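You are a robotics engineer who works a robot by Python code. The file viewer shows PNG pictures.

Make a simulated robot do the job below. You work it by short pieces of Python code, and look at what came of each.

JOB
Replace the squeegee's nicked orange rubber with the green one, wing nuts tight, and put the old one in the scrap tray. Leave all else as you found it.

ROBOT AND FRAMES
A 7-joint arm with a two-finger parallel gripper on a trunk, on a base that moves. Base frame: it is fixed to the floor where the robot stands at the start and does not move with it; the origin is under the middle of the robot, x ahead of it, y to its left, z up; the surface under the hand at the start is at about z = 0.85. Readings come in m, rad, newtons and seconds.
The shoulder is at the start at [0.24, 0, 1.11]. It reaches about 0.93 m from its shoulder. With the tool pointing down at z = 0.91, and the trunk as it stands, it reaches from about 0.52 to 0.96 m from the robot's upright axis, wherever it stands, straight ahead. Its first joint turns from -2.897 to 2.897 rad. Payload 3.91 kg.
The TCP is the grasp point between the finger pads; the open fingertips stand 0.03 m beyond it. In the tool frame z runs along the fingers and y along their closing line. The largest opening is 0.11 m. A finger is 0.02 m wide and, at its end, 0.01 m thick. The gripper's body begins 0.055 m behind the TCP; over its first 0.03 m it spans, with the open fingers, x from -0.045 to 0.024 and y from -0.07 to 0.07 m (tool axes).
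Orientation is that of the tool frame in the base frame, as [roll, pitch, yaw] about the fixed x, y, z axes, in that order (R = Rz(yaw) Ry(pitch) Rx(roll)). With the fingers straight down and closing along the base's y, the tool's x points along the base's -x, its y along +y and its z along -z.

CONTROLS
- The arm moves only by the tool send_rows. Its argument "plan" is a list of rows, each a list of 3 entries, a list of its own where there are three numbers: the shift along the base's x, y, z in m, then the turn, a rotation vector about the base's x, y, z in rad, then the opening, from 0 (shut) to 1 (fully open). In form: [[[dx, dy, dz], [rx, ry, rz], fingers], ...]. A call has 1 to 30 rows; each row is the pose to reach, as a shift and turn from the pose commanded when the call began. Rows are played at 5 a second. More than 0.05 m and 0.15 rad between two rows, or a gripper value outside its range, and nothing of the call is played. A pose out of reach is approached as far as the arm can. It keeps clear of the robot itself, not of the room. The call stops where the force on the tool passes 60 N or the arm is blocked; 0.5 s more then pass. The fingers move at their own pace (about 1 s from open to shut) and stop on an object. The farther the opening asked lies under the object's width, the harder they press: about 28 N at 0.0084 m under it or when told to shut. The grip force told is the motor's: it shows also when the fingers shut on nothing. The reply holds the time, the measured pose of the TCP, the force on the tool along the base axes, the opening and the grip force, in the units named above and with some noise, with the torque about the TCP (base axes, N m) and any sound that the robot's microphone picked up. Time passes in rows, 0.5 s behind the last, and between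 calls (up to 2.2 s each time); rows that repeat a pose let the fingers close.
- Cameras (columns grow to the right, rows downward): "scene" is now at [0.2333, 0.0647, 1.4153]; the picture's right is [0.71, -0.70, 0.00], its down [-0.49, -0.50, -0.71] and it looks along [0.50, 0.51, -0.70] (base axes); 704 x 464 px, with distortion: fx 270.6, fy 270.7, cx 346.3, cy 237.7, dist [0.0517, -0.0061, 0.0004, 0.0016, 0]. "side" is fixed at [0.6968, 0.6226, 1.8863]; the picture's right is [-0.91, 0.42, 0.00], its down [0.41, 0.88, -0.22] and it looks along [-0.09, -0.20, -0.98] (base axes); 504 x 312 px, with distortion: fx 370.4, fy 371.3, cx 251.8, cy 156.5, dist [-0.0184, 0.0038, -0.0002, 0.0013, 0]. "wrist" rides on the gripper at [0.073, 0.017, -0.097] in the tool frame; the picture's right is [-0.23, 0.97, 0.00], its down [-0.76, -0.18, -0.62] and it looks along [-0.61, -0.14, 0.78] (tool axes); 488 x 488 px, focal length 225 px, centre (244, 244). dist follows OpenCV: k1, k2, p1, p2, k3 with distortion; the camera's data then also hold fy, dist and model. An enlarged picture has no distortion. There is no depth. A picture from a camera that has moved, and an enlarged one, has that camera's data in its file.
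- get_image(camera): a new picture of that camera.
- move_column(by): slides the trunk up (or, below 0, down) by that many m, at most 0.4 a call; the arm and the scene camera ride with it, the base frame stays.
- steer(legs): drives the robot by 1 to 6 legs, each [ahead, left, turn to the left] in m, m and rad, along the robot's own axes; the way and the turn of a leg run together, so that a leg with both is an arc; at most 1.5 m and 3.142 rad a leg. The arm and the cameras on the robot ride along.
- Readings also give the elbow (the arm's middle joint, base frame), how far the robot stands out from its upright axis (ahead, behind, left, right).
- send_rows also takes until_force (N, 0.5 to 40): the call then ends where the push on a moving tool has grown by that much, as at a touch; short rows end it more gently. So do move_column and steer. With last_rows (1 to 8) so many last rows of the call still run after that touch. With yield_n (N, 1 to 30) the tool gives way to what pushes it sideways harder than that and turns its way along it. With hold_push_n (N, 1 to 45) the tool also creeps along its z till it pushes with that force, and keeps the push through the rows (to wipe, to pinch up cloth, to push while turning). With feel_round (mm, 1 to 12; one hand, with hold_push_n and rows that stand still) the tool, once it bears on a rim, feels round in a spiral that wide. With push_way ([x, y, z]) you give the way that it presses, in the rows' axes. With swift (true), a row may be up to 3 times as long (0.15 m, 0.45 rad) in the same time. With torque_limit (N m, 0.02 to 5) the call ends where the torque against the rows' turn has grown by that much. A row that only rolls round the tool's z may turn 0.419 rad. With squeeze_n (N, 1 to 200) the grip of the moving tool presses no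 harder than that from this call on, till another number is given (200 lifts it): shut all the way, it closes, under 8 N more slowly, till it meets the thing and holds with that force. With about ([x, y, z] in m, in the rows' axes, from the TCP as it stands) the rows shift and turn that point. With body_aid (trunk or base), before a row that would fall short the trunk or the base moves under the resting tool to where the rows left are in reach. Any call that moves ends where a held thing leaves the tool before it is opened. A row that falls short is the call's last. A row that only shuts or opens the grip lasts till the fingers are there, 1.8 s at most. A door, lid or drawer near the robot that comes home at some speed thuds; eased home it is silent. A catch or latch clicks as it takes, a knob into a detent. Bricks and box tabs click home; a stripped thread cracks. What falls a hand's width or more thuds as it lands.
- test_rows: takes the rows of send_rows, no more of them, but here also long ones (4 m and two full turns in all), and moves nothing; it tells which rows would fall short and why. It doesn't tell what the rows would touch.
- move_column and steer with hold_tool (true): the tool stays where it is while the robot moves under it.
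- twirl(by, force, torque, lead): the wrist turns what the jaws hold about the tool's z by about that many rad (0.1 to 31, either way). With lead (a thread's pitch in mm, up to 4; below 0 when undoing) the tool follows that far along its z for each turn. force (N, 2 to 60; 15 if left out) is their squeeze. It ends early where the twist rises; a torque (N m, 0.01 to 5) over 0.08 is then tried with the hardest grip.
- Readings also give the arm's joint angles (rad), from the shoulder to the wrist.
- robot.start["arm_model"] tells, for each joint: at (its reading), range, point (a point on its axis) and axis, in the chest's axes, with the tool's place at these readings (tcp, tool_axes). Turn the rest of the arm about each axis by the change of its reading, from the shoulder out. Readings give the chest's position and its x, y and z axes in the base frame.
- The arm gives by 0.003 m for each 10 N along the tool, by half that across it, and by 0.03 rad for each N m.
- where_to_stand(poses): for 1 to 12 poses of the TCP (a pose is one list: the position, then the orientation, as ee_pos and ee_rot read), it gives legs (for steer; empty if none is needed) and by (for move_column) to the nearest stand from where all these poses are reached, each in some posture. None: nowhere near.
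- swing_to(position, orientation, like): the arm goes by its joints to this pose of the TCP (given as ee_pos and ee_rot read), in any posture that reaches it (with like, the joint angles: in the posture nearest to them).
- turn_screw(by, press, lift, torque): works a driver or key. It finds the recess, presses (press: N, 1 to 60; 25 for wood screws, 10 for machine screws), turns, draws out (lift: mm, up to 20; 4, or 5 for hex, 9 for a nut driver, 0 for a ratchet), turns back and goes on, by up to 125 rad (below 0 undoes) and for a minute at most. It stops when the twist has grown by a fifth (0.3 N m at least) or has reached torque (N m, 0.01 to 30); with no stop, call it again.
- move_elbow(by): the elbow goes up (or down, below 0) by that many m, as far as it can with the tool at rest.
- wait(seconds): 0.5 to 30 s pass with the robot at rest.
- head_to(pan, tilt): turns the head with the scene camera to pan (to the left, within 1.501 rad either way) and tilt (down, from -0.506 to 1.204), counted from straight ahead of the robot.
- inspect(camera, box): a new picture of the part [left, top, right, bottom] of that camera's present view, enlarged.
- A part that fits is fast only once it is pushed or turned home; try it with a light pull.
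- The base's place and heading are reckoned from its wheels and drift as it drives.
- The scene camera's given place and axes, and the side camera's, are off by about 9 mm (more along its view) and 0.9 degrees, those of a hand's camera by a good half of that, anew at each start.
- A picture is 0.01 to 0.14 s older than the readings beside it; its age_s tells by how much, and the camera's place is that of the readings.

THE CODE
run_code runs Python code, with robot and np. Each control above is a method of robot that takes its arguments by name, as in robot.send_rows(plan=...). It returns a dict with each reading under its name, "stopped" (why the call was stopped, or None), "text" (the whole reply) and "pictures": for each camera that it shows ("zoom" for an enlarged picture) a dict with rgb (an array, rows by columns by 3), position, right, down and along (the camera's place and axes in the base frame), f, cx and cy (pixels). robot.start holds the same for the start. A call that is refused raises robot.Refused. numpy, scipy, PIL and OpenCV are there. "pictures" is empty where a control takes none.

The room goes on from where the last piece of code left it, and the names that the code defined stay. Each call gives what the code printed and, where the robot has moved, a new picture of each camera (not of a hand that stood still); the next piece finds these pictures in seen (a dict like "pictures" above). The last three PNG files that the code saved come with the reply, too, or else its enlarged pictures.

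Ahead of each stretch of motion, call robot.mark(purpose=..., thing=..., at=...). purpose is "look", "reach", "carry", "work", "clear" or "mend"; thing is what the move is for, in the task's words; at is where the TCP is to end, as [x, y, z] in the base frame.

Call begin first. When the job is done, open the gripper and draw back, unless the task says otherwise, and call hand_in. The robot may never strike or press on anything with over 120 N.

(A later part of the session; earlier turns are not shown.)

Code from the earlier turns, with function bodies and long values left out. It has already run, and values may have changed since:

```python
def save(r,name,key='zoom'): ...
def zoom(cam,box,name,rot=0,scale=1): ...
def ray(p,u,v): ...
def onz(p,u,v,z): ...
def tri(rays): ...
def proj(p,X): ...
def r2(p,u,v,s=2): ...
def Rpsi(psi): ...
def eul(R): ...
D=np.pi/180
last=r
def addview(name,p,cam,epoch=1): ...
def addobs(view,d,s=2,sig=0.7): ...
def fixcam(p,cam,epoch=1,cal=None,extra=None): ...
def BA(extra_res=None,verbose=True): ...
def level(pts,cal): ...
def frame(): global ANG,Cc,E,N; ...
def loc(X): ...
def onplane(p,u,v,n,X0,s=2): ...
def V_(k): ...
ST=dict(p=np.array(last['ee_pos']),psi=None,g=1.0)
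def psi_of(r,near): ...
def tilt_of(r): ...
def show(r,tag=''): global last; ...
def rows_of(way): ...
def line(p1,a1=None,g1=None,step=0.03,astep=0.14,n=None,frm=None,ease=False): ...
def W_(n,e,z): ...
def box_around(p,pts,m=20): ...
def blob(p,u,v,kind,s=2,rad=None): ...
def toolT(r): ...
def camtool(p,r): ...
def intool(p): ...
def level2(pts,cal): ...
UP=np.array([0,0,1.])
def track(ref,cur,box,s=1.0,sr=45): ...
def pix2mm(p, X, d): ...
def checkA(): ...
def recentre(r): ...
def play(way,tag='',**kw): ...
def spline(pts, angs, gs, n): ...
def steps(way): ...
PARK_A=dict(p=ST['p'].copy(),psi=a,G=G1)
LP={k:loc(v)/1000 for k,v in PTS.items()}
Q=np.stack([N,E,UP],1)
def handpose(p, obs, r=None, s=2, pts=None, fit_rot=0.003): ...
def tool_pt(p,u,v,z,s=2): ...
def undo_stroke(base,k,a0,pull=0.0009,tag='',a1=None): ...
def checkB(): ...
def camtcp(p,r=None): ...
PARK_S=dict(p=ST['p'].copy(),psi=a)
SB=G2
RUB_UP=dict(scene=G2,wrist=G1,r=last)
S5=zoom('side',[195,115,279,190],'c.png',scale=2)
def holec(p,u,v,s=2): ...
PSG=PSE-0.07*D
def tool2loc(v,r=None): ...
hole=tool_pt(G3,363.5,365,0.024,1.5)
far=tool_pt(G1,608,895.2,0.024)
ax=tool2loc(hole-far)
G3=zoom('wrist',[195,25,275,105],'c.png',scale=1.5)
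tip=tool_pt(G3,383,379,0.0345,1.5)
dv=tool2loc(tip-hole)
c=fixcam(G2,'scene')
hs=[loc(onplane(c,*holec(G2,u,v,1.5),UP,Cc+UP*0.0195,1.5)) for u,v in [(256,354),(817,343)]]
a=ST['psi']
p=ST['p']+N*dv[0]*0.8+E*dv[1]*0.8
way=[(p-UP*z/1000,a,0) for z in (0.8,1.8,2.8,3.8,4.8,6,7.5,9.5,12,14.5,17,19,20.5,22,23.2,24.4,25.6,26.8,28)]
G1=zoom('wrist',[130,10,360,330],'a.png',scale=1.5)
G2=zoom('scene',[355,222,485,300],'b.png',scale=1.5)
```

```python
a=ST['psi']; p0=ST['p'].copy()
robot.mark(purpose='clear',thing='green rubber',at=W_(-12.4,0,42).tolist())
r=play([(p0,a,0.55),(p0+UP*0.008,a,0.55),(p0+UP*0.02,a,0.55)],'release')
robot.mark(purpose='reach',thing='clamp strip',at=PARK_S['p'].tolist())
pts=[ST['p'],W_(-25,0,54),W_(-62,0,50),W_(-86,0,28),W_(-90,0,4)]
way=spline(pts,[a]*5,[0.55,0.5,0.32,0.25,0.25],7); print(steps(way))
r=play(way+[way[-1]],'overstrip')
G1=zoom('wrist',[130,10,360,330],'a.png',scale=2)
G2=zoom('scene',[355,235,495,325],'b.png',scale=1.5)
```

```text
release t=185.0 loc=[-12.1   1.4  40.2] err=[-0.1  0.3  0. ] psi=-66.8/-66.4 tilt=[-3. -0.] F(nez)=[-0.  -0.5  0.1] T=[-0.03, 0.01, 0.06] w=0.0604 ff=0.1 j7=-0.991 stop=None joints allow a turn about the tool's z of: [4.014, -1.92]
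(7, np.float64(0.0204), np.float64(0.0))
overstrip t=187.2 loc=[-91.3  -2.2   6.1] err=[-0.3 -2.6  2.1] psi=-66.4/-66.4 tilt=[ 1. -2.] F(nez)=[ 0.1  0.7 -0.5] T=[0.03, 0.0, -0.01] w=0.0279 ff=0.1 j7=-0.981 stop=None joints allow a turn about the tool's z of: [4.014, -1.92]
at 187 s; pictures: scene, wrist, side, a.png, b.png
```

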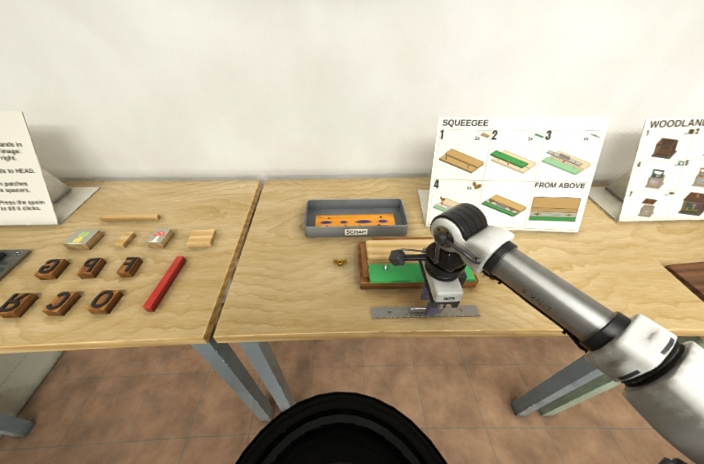

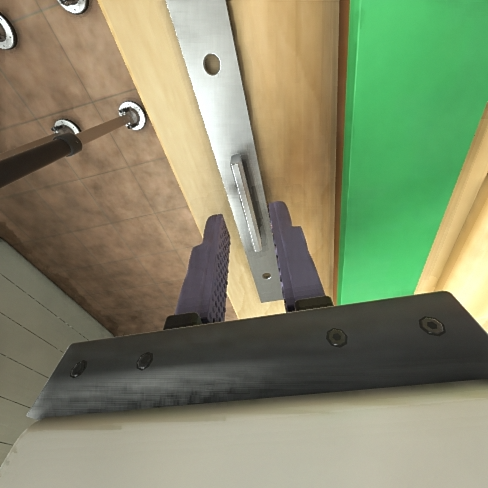

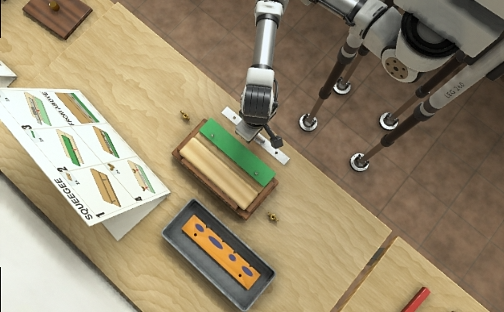

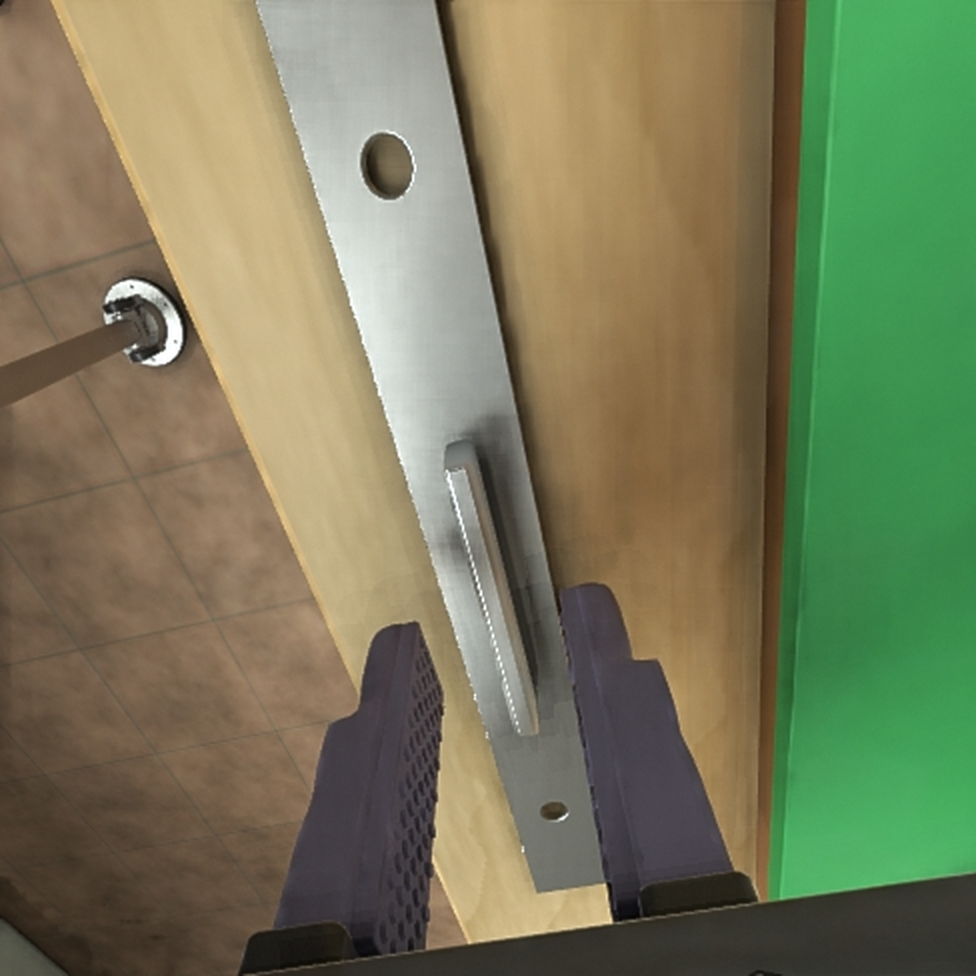

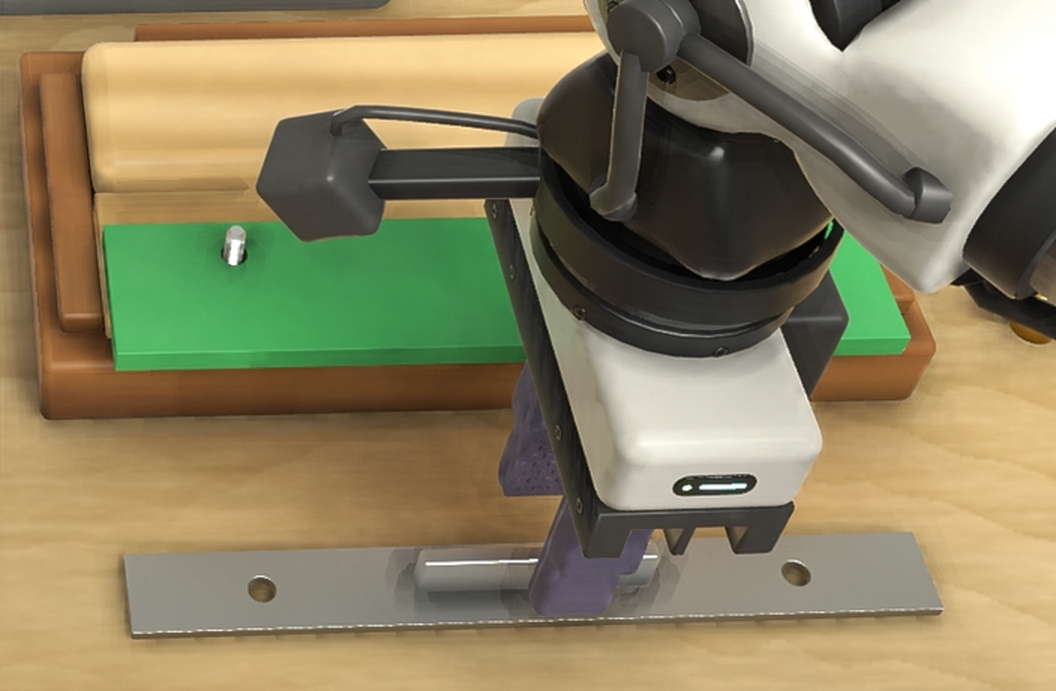

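```python
LPS={k:LP[k]+np.array([-0.090,0,-0.0505]) for k in ('hA','hB','snr','sfr')}
hp,hR=handpose(G1,dict(hB=(388.5,164.5),hA=(554,811),snr=(537,892)),pts=LPS)
yaw=np.arctan2(-hR[1,0],-hR[0,0]); print(yaw/D)
a=ST['psi']+(-np.pi/2-yaw)
d=np.array([-0.090,0,-0.0505+0.0335])-hp; print(d*1000)
p=ST['p']+Q@d
r=play(line(p,a,0.22,n=4,ease=True)+[(p,a,0.0)],'gripS')
assert 0.003<r['width']<0.008
robot.mark(purpose='carry',thing='clamp strip',at=W_(0,0,34).tolist())
pts=[ST['p'],W_(-89,0,15),W_(-76,0,50),W_(-35,0,65),W_(-6,0.5,62),W_(0,0.5,55)]
way=spline(pts,np.linspace(a,PSG,6),[0]*6,10); print(steps(way))
r=play(way+[way[-1]],'hoverS')
G1=zoom('wrist',[130,10,360,330],'a.png',scale=1.5)
G3=zoom('wrist',[170,30,250,110],'c.png',scale=1.5)
G2=zoom('scene',[355,222,485,300],'b.png',scale=1.5)
```

```text
hand (n,e,z) [-90.63  -1.43   4.85] reading [-91.3  -2.2   6.1] rot mrad [-0.4  0.1 -6.1] res [ 0.   0.  -0.  -0.6 -0.   0.6]
-90.00565403324275
[  0.6281   1.4331 -21.8461]
gripS t=188.8 loc=[-90.6  -0.4 -17.3] err=[-0.4 -2.1  0.5] psi=-66.4/-66.4 tilt=[-0. -1.] F(nez)=[-0.7 -0.6  0.3] T=[0.0, 0.01, -0.03] w=0.0051 ff=28.4 j7=-0.976 stop=None joints allow a turn about the tool's z of: [4.014, -1.92]
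(10, np.float64(0.0197), np.float64(0.0))
hoverS t=191.2 loc=[ 0.6 -0.1 53.2] err=[ 0.8 -0.3 -1.8] psi=-66.4/-66.5 tilt=[ 0. -2.] F(nez)=[ 0.5 -0.  -0.6] T=[0.0, -0.03, 0.02] w=0.0051 ff=28.1 j7=-1.007 stop=None joints allow a turn about the tool's z of: [4.014, -1.92]
at 191 s; pictures: scene, wrist, side, a.png, c.png, b.png
```

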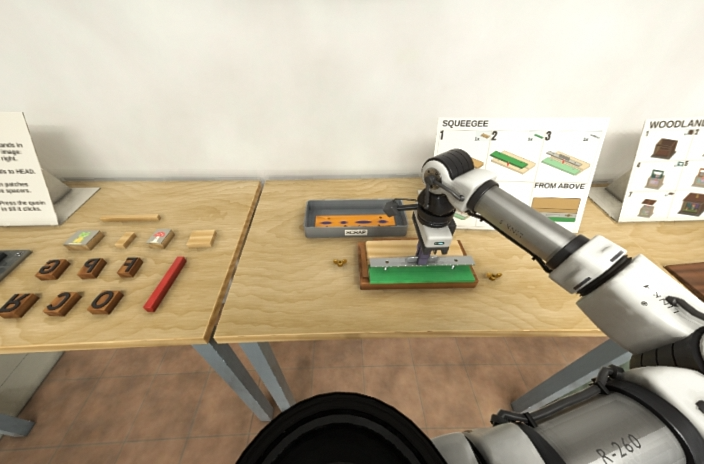

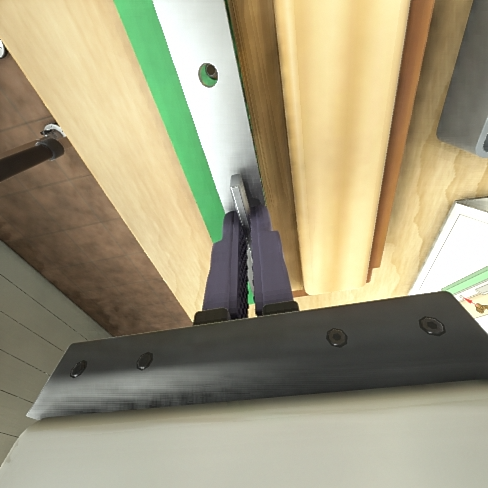

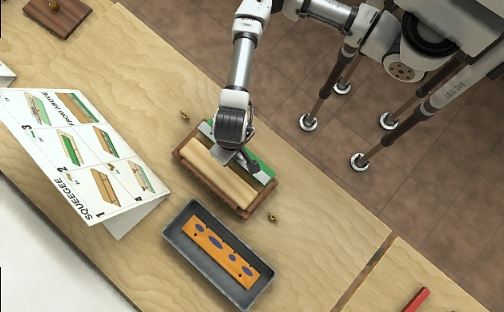

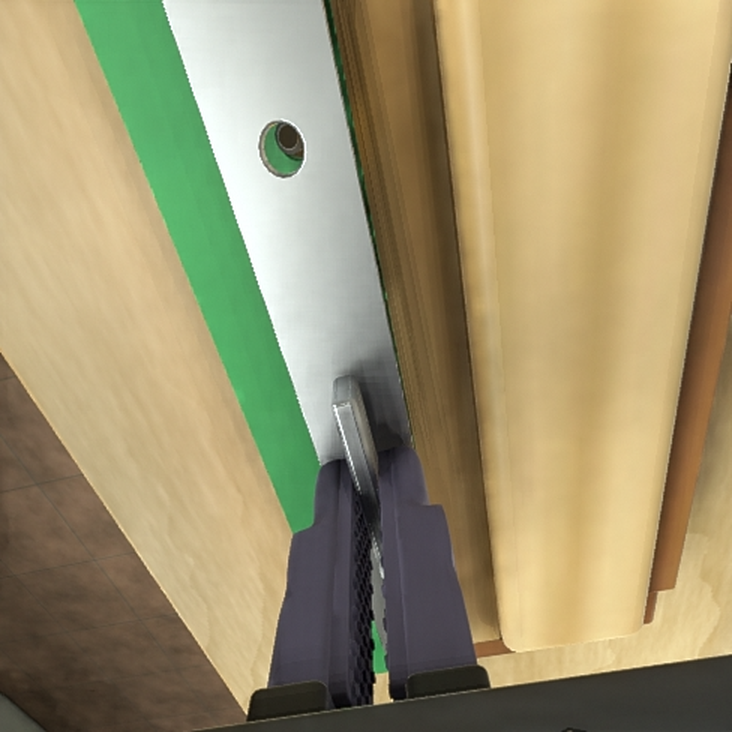

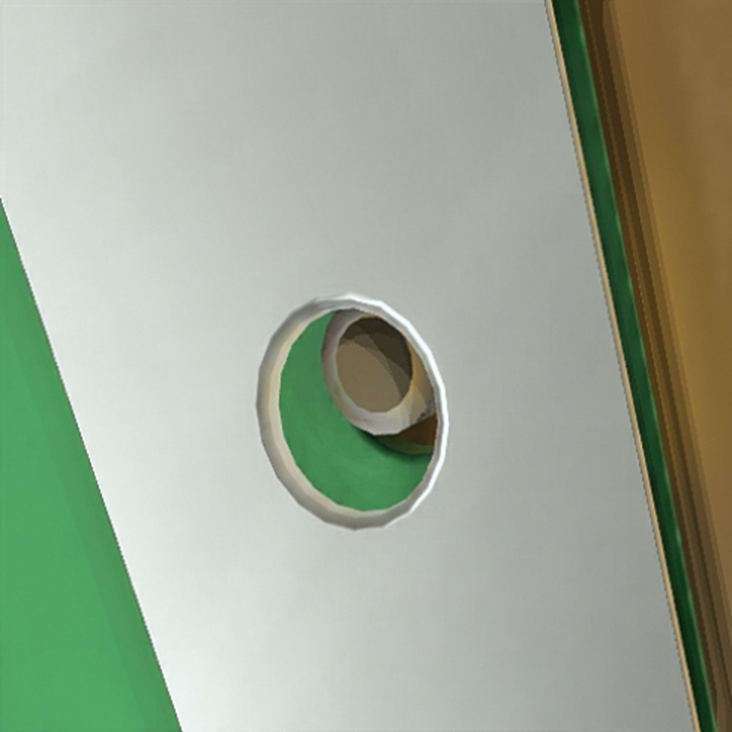

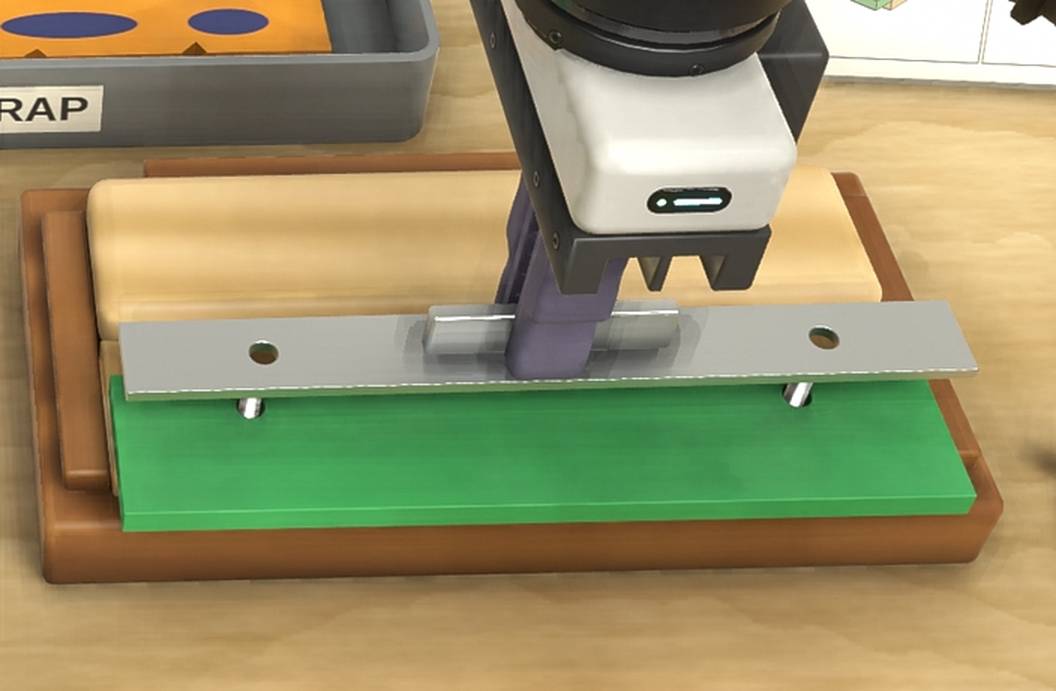

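```python
hole=tool_pt(G3,353.5,411,0.0335,1.5); tip=tool_pt(G3,374.5,364,0.0445,1.5)
dv=tool2loc(tip-hole); print(hole*1000,dv*1000)
c=fixcam(G2,'scene')
hs=[loc(onplane(c,u,v,UP,Cc+UP*0.020,1.5)) for u,v in [(263.5,353),(823.5,338)]]; ang=np.degrees(np.arctan2((hs[0]-hs[1])[0],(hs[0]-hs[1])[1])); print(hs,ang)
hs2=[loc(onplane(c,u,v,UP,Cc-UP*0.0037,1.5)) for u,v in [(250,409),(796,397)]]; print('rubber holes',hs2)
# studs' line is at -0.18 deg in this camera
dyaw=np.radians(ang+0.18)      # CCW turn takes the left end towards -n
a=ST['psi']+dyaw
shift=N*(dv[0]+0.08*dyaw)+E*dv[1]; print(np.degrees(dyaw),Q.T@shift*1000)
p=ST['p']+shift
way=[(p-UP*0.002,a,0),(p-UP*0.0045,a,0),(p-UP*0.0045,a,0)]
r=play(way,'lowS')
G3=zoom('wrist',[170,30,250,110],'c.png',scale=1.5)
G2=zoom('scene',[355,222,485,300],'b.png',scale=1.5)
```

```text
[77.9502  0.0724 33.5   ] [  0.3024   1.5554 -11.0033]
[array([ 0.5384, 77.7627, 20.    ]), array([  1.5999, -83.0379,  20.    ])] -0.37821940614847427
rubber holes [array([-1.1434, 79.4059, -3.7   ]), array([ -1.1547, -80.9152,  -3.7   ])]
-0.19821940614847428 [0.0256 1.5554 0.    ]
lowS t=191.9 loc=[-1.1  1.4 49.9] err=[-0.8 -1.  -0.6] psi=-66.9/-66.7 tilt=[1. 0.] F(nez)=[-0.4 -0.6 -0.5] T=[-0.04, 0.0, 0.03] w=0.0051 ff=28.5 j7=-0.995 stop=None joints allow a turn about the tool's z of: [4.014, -1.92]
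at 192 s; pictures: scene, wrist, side, c.png, b.png
```

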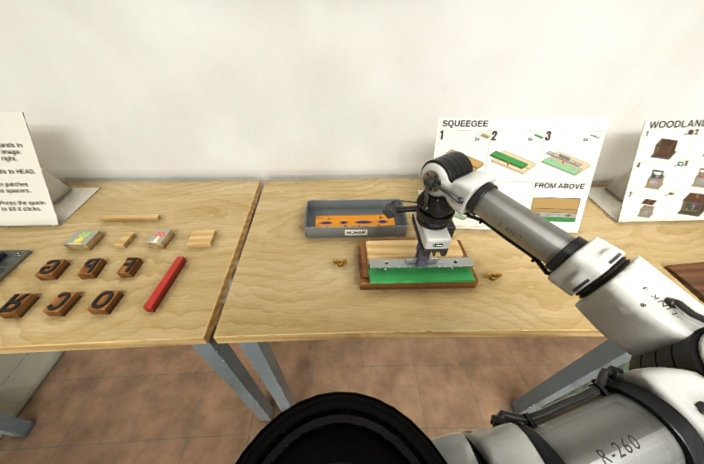

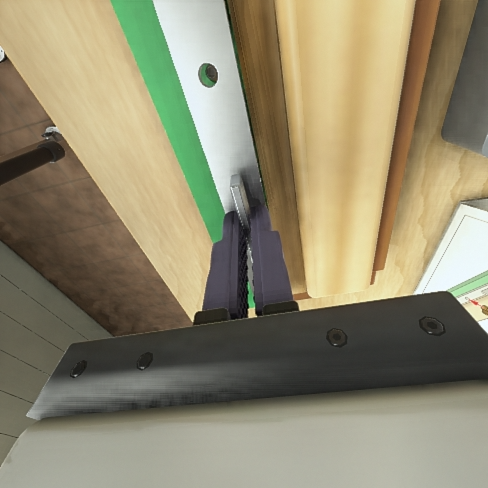

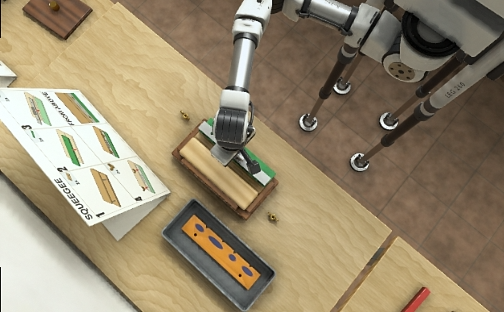

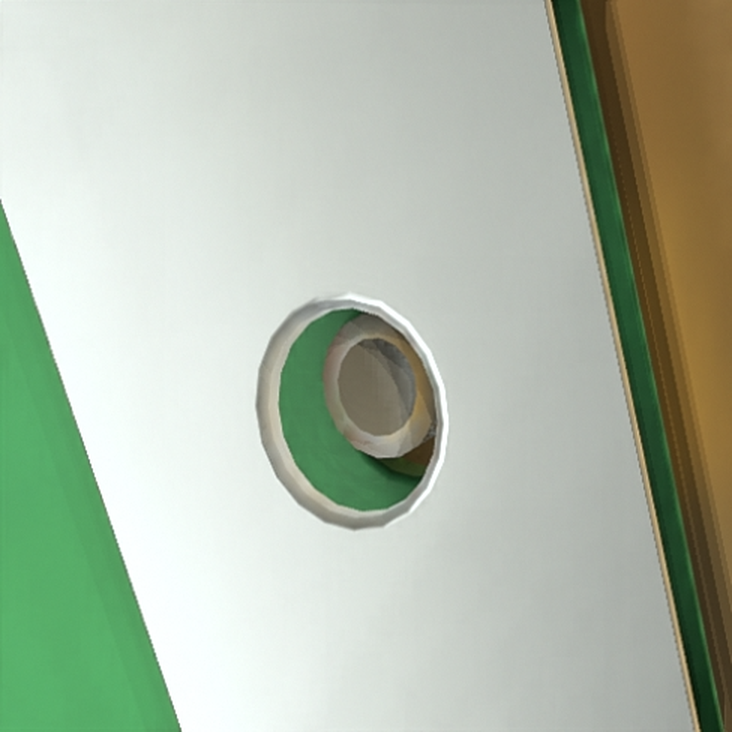

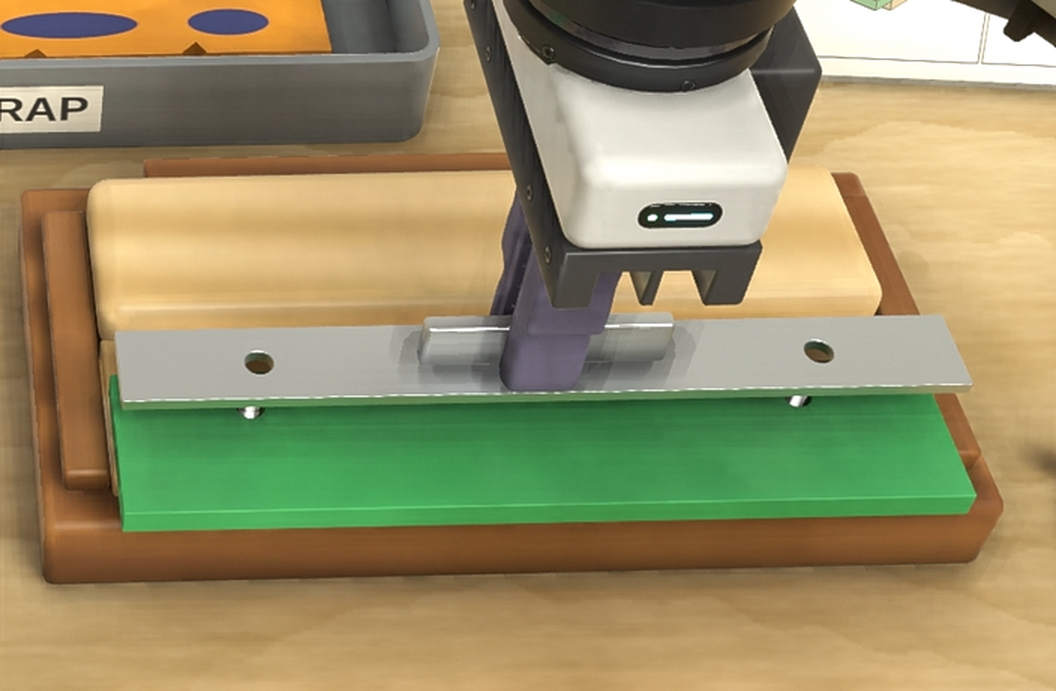

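```python
tip=tool_pt(G3,377.5,386.5,0.041,1.5); dv=tool2loc(tip-hole); print(dv*1000)
c=fixcam(G2,'scene')
hs=[loc(onplane(c,u,v,UP,Cc+UP*0.0164,1.5)) for u,v in [(259,362),(819,351)]]; ang=np.degrees(np.arctan2((hs[0]-hs[1])[0],(hs[0]-hs[1])[1])); print(hs,ang)
a=ST['psi']; p=ST['p']+N*dv[0]*0.6+E*dv[1]*0.8
way=[(p-UP*z/1000,a,0) for z in (1,2.2,3.4,4.4,5.4,6.6,8,10,12,13.5,15,16.2,17.4,18.6,19.8,21,22.2)]
r=play(way,'placeS',until_force=3.5)
G1=zoom('wrist',[130,10,360,330],'a.png',scale=1.5)
G2=zoom('scene',[355,222,485,300],'b.png',scale=1.5)
```

```text
[ 0.5795  0.6418 -7.4997]
[array([ 0.1813, 78.6635, 16.4   ]), array([ -0.2281, -82.2841,  16.4   ])] 0.1457654135331193
placeS t=195.7 loc=[ 0.5  1.5 32.2] err=[ 0.5 -0.9  0. ] psi=-66.9/-66.7 tilt=[1. 0.] F(nez)=[ 0.2 -0.4  0.9] T=[-0.02, 0.0, 0.06] w=0.0051 ff=28.1 j7=-0.998 stop=stopped in row 16: the force on the tool changed by as much as was asked; the commanded pose now lies on the row's line, as far along as the tool got joints allow a turn about the tool's z of: [4.014, -1.92] stopped in row 16: the force on the tool changed by as much as was asked; the commanded pose now lies on the row's line, as far along as the tool got
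at 196 s; pictures: scene, wrist, side, a.png, b.png
```

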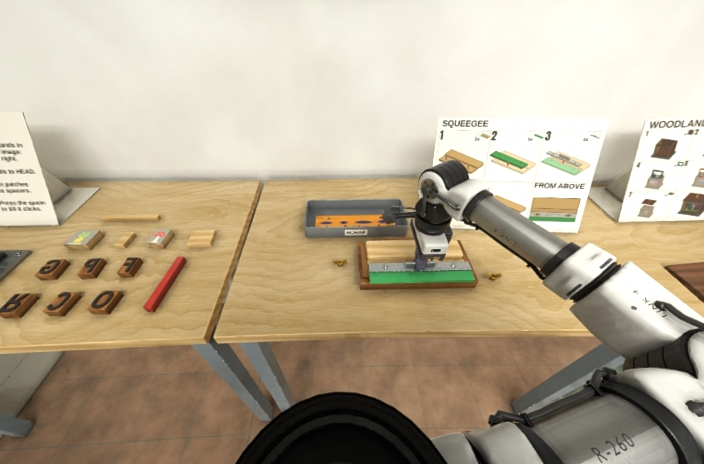

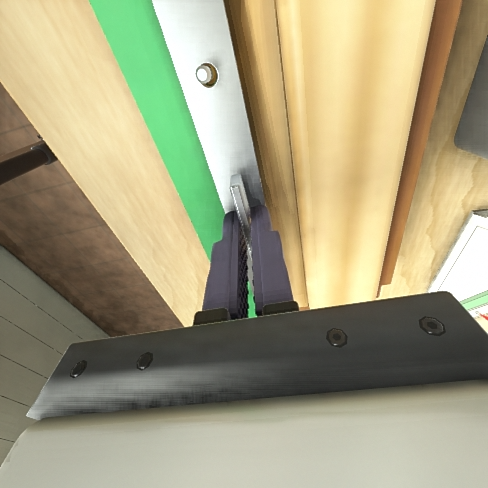

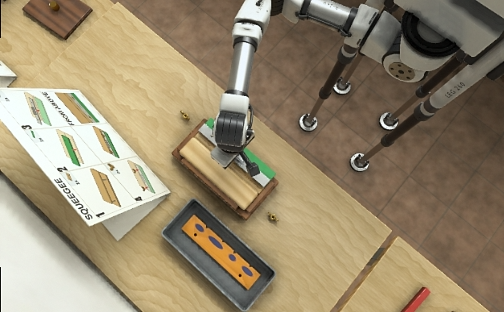

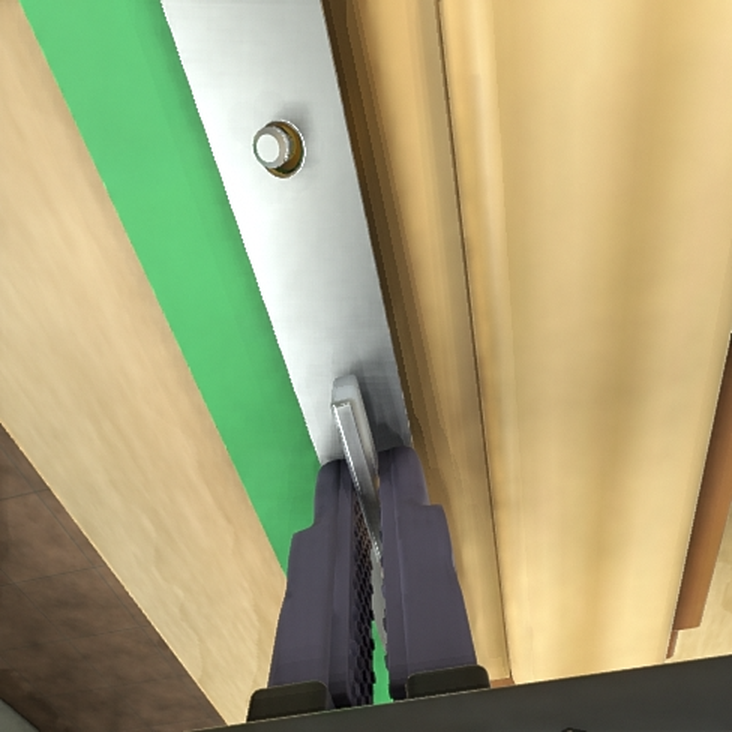

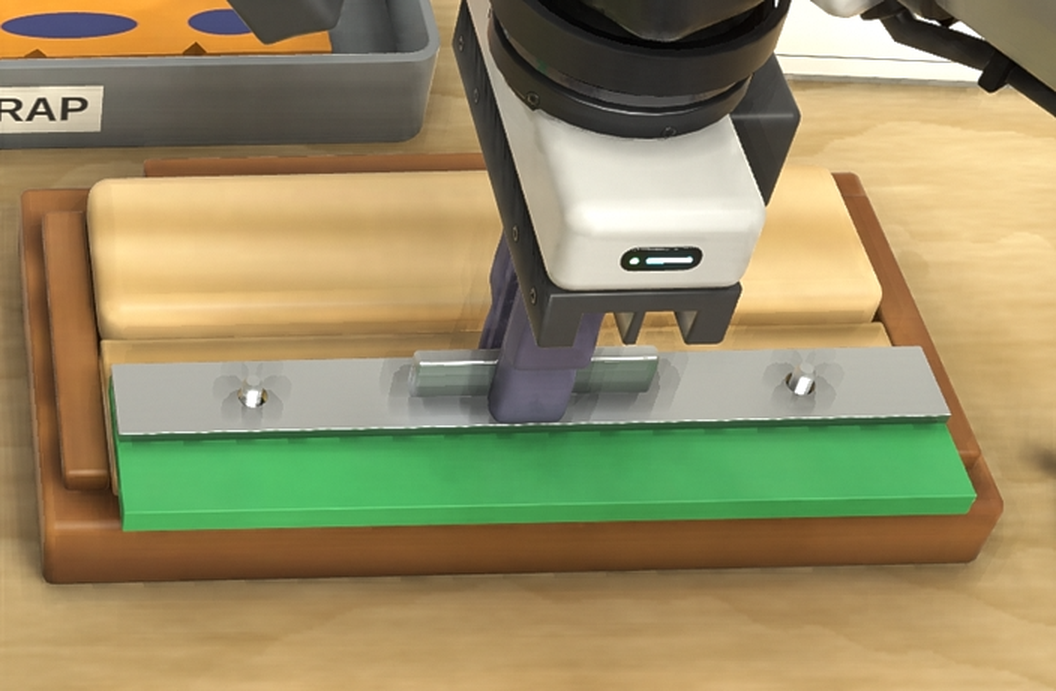

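```python
a=ST['psi']; p0=ST['p'].copy()
robot.mark(purpose='clear',thing='clamp strip',at=W_(0,0,56).tolist())
r=play([(p0,a,0.24),(p0+UP*0.009,a,0.26),(p0+UP*0.024,a,0.28)],'release')
STUDB_W=zoom('wrist',[130,10,360,330],'c.png',scale=2); rB=last
robot.mark(purpose='reach',thing='right wing nut',at=PARK_A['p'].tolist())
a1=PARK_A['psi']
pts=[ST['p'],W_(0,-25,68),W_(0,-120,68),W_(0,-178,48),W_(0,-190,8)]
way=spline(pts,np.linspace(a,a1,5),[0.3]*5,9); print(steps(way))
r=play(way+[way[-1]],'overnutA')
G1=zoom('wrist',[170,150,330,290],'a.png',scale=2)
G2=zoom('scene',[355,222,485,300],'b.png',scale=2)
```

```text
release t=197.3 loc=[-0.2 -0.5 57.3] err=[ 0.6 -3.   1.1] psi=-66.8/-66.7 tilt=[-0. -1.] F(nez)=[ 0.4 -0.5 -0.2] T=[0.03, -0.03, -0.02] w=0.0311 ff=0.0 j7=-1.0 stop=None joints allow a turn about the tool's z of: [4.014, -1.92]
(9, np.float64(0.0343), np.float64(0.001))
overnutA t=199.5 loc=[  -1.7 -191.5    9.3] err=[-0.9 -2.1  1.3] psi=-66.8/-66.4 tilt=[-2.  3.] F(nez)=[-0.1 -0.1  0.4] T=[0.03, 0.03, 0.01] w=0.0329 ff=0.2 j7=-1.525 stop=None joints allow a turn about the tool's z of: [4.538, -1.396]
at 200 s; pictures: scene, wrist, side, c.png, a.png, b.png
```

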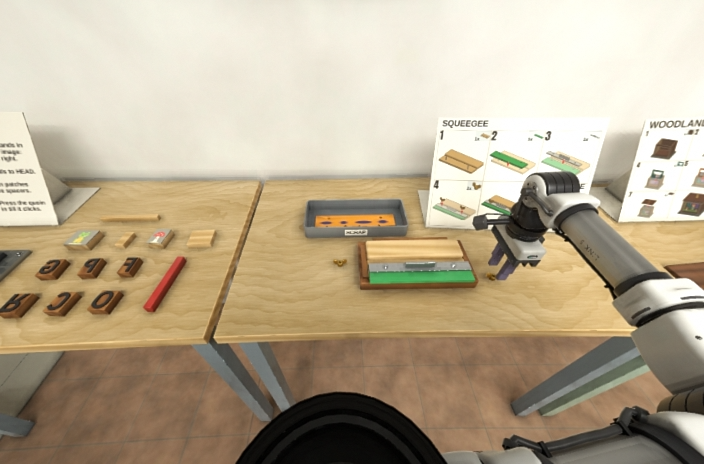

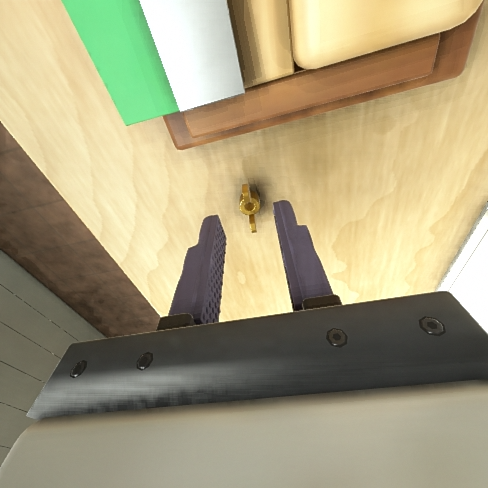

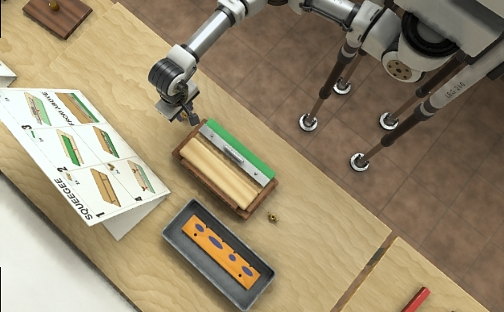

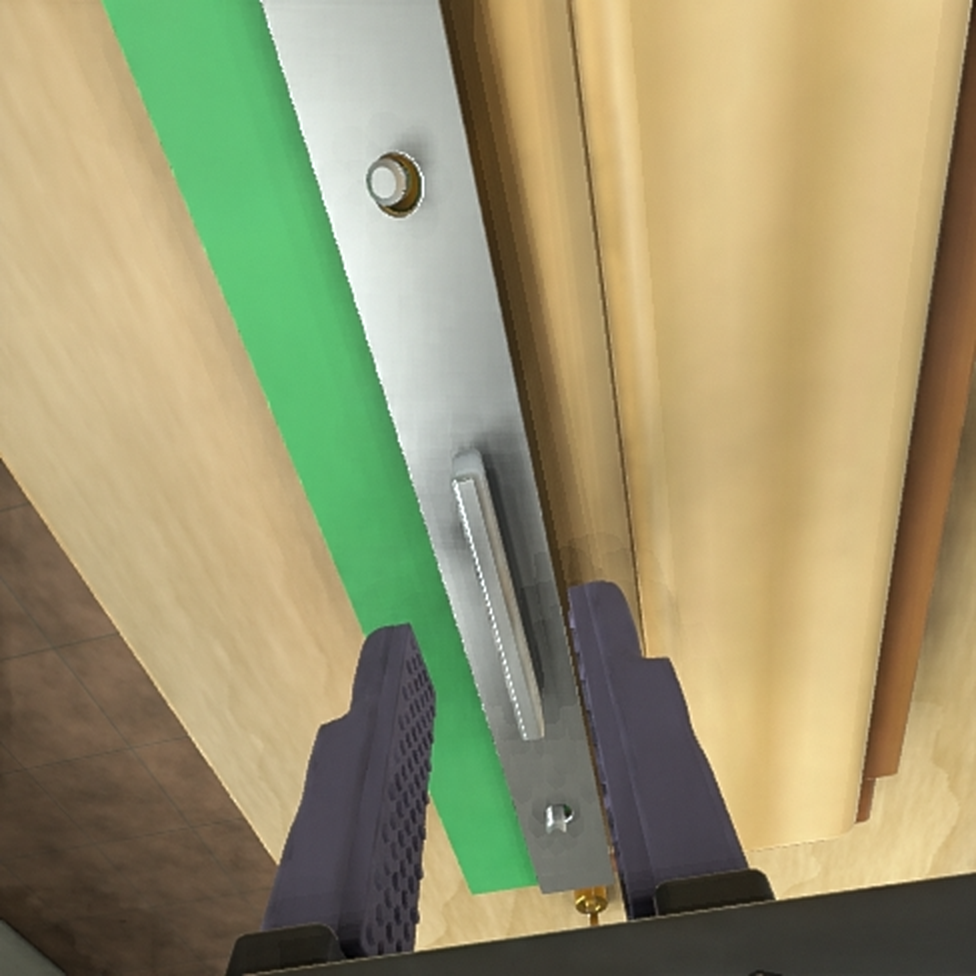

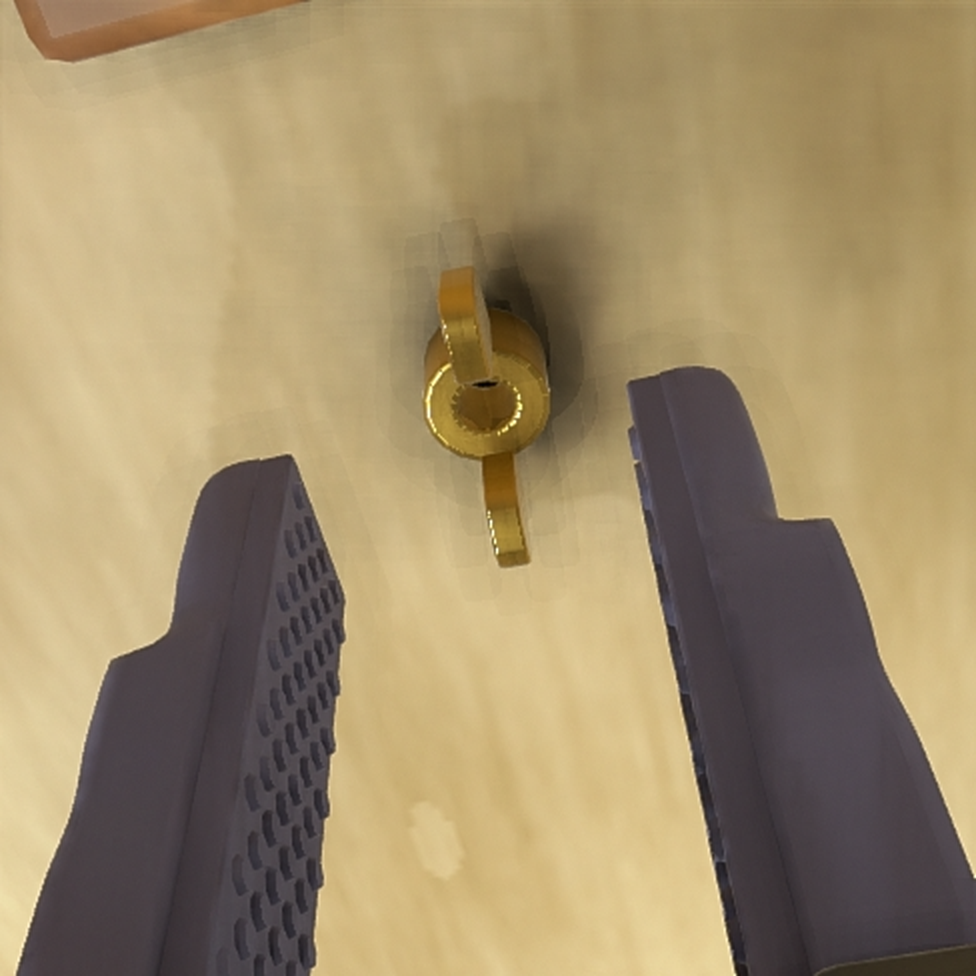

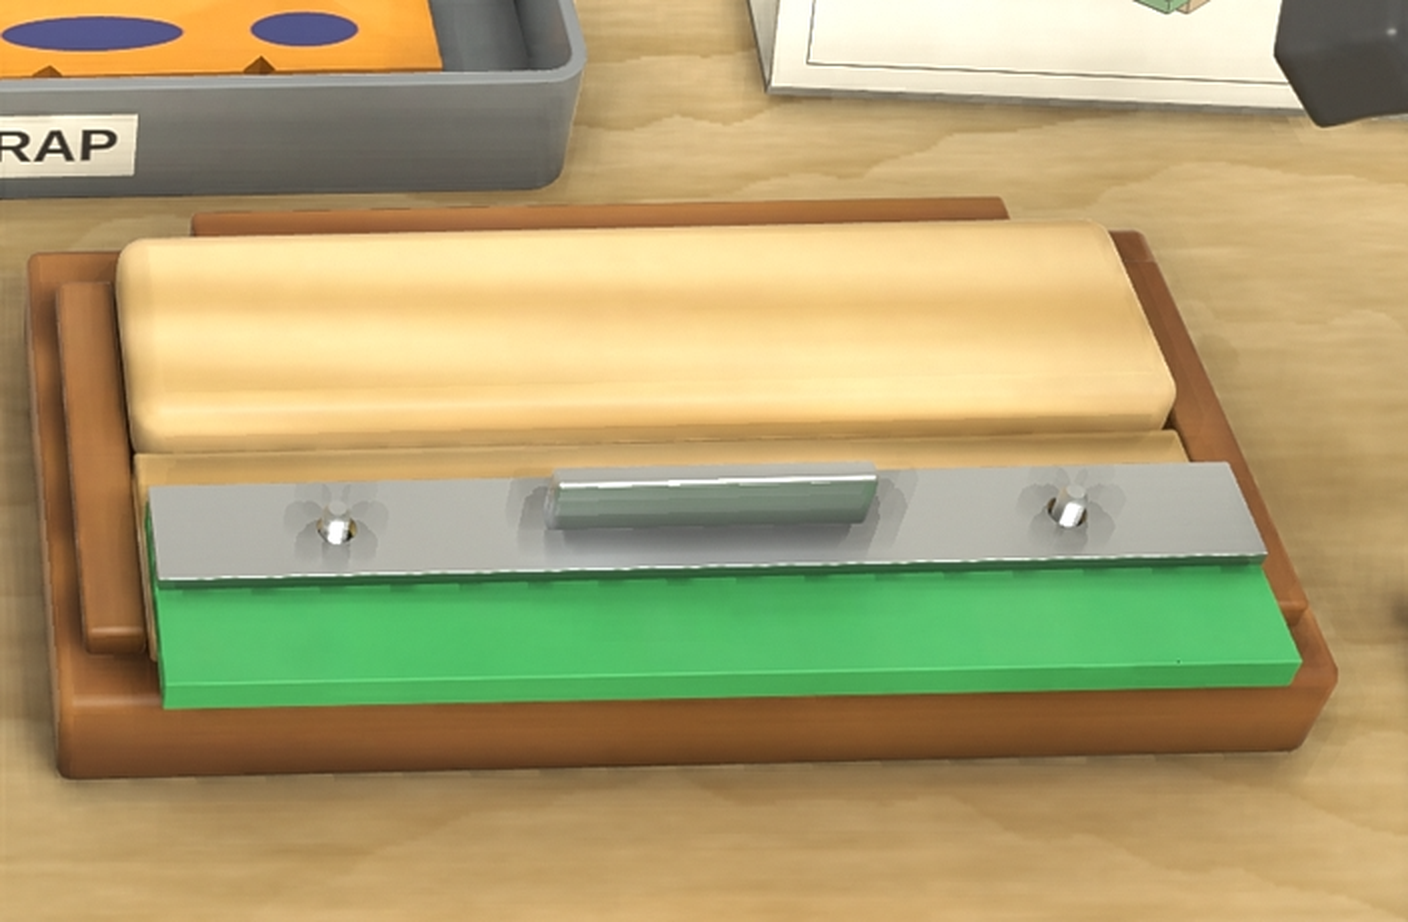

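```python
SQ1=G2
Wf=zoom('wrist',[110,20,330,240],'c.png',scale=2)
for z in (0.049,0.051,0.053):
    print(z,tool_pt(G1,487,405,z)*1000,np.linalg.norm(tool_pt(G1,423.5,407,z)-tool_pt(G1,551,403,z))*1000)
Gp=PARK_A['G']
print(np.linalg.norm(tool_pt(Gp,307,411,0.023,1.5)-tool_pt(Gp,409,407,0.023,1.5)))
```

```text
0.049 [ 0.5849  1.9954 49.    ] 14.77061516011025
0.051 [-0.5223  1.7975 51.    ] 14.980999683634044
0.053 [-1.6295  1.5996 53.    ] 15.191384207157835
0.013848276664598128
at 200 s; pictures: c.png
```

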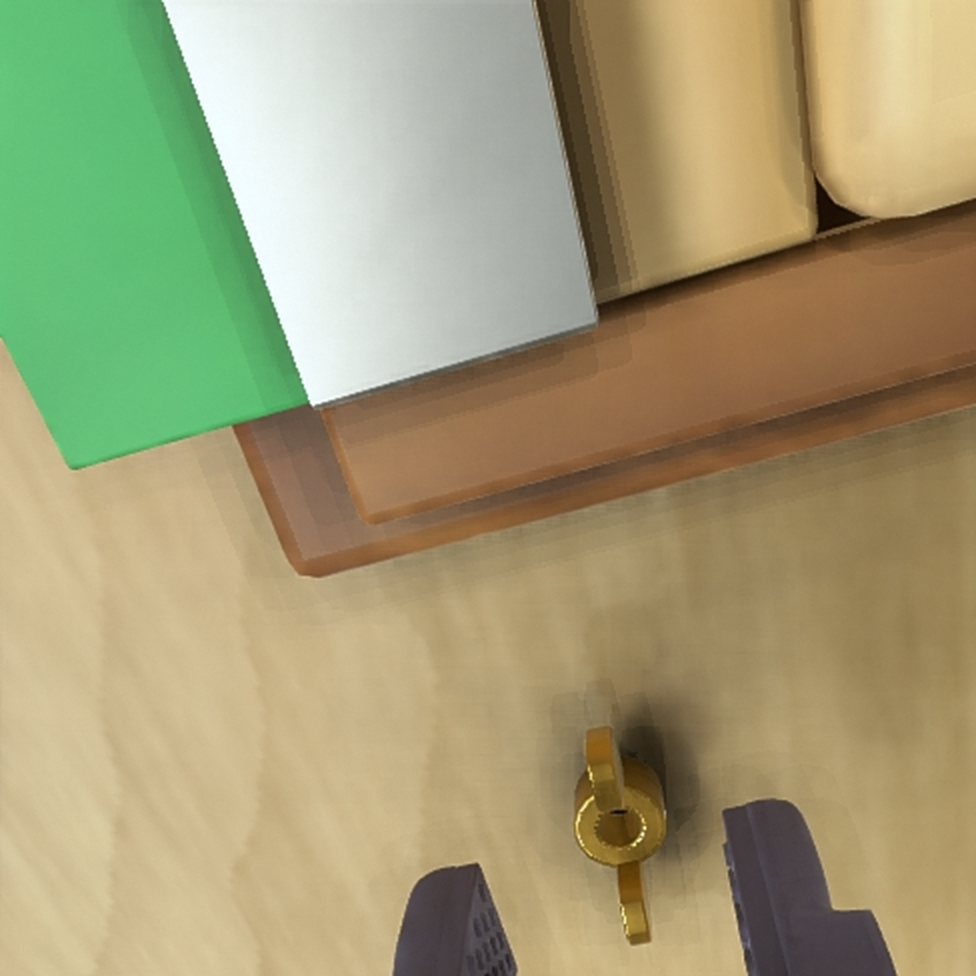

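```python
v=tool_pt(G1,487,405,0.051); d=tool2loc(v-np.array([0,0.0003,0.0225])); print(d*1000)
a=ST['psi']; p=ST['p']+Q@d
r=play(line(p,a,0.25,n=5,ease=True)+[(p,a,0.0)],'gripA')
NA_IN=zoom('wrist',[205,185,295,275],'c.png',scale=2)
assert abs(r['width']-0.014)<0.0015
robot.mark(purpose='carry',thing='right wing nut',at=W_(0,-80.5,38).tolist())
pts=[ST['p'],W_(0,-189,20),W_(0,-175,56),W_(0,-140,69),W_(0,-104,66)]
way=spline(pts,[a]*5,[0]*5,8); print(steps(way))
r=play(way,'nearA')
G1=zoom('wrist',[160,100,340,280],'a.png',scale=2); NEAR_A=G1; rNA=last
```

```text
[  1.4802  -0.4097 -28.5027]
gripA t=201.5 loc=[   0.8 -191.1  -18.8] err=[-0.3 -0.9  1.7] psi=-66.8/-66.4 tilt=[-1.  2.] F(nez)=[ 0.2 -0.3  0.2] T=[0.02, -0.03, 0.01] w=0.0139 ff=27.6 j7=-1.531 stop=None joints allow a turn about the tool's z of: [4.538, -1.396]
(8, np.float64(0.024), np.float64(0.0))
nearA t=203.6 loc=[  -1.4 -105.4   68.7] err=[-0.7 -1.9  2.7] psi=-66.8/-66.4 tilt=[-2.  1.] F(nez)=[ 0.   0.1 -0.3] T=[0.01, -0.02, 0.01] w=0.0139 ff=27.9 j7=-1.288 stop=None joints allow a turn about the tool's z of: [4.189, -1.571]
at 204 s; pictures: scene, wrist, side, c.png, a.png
```

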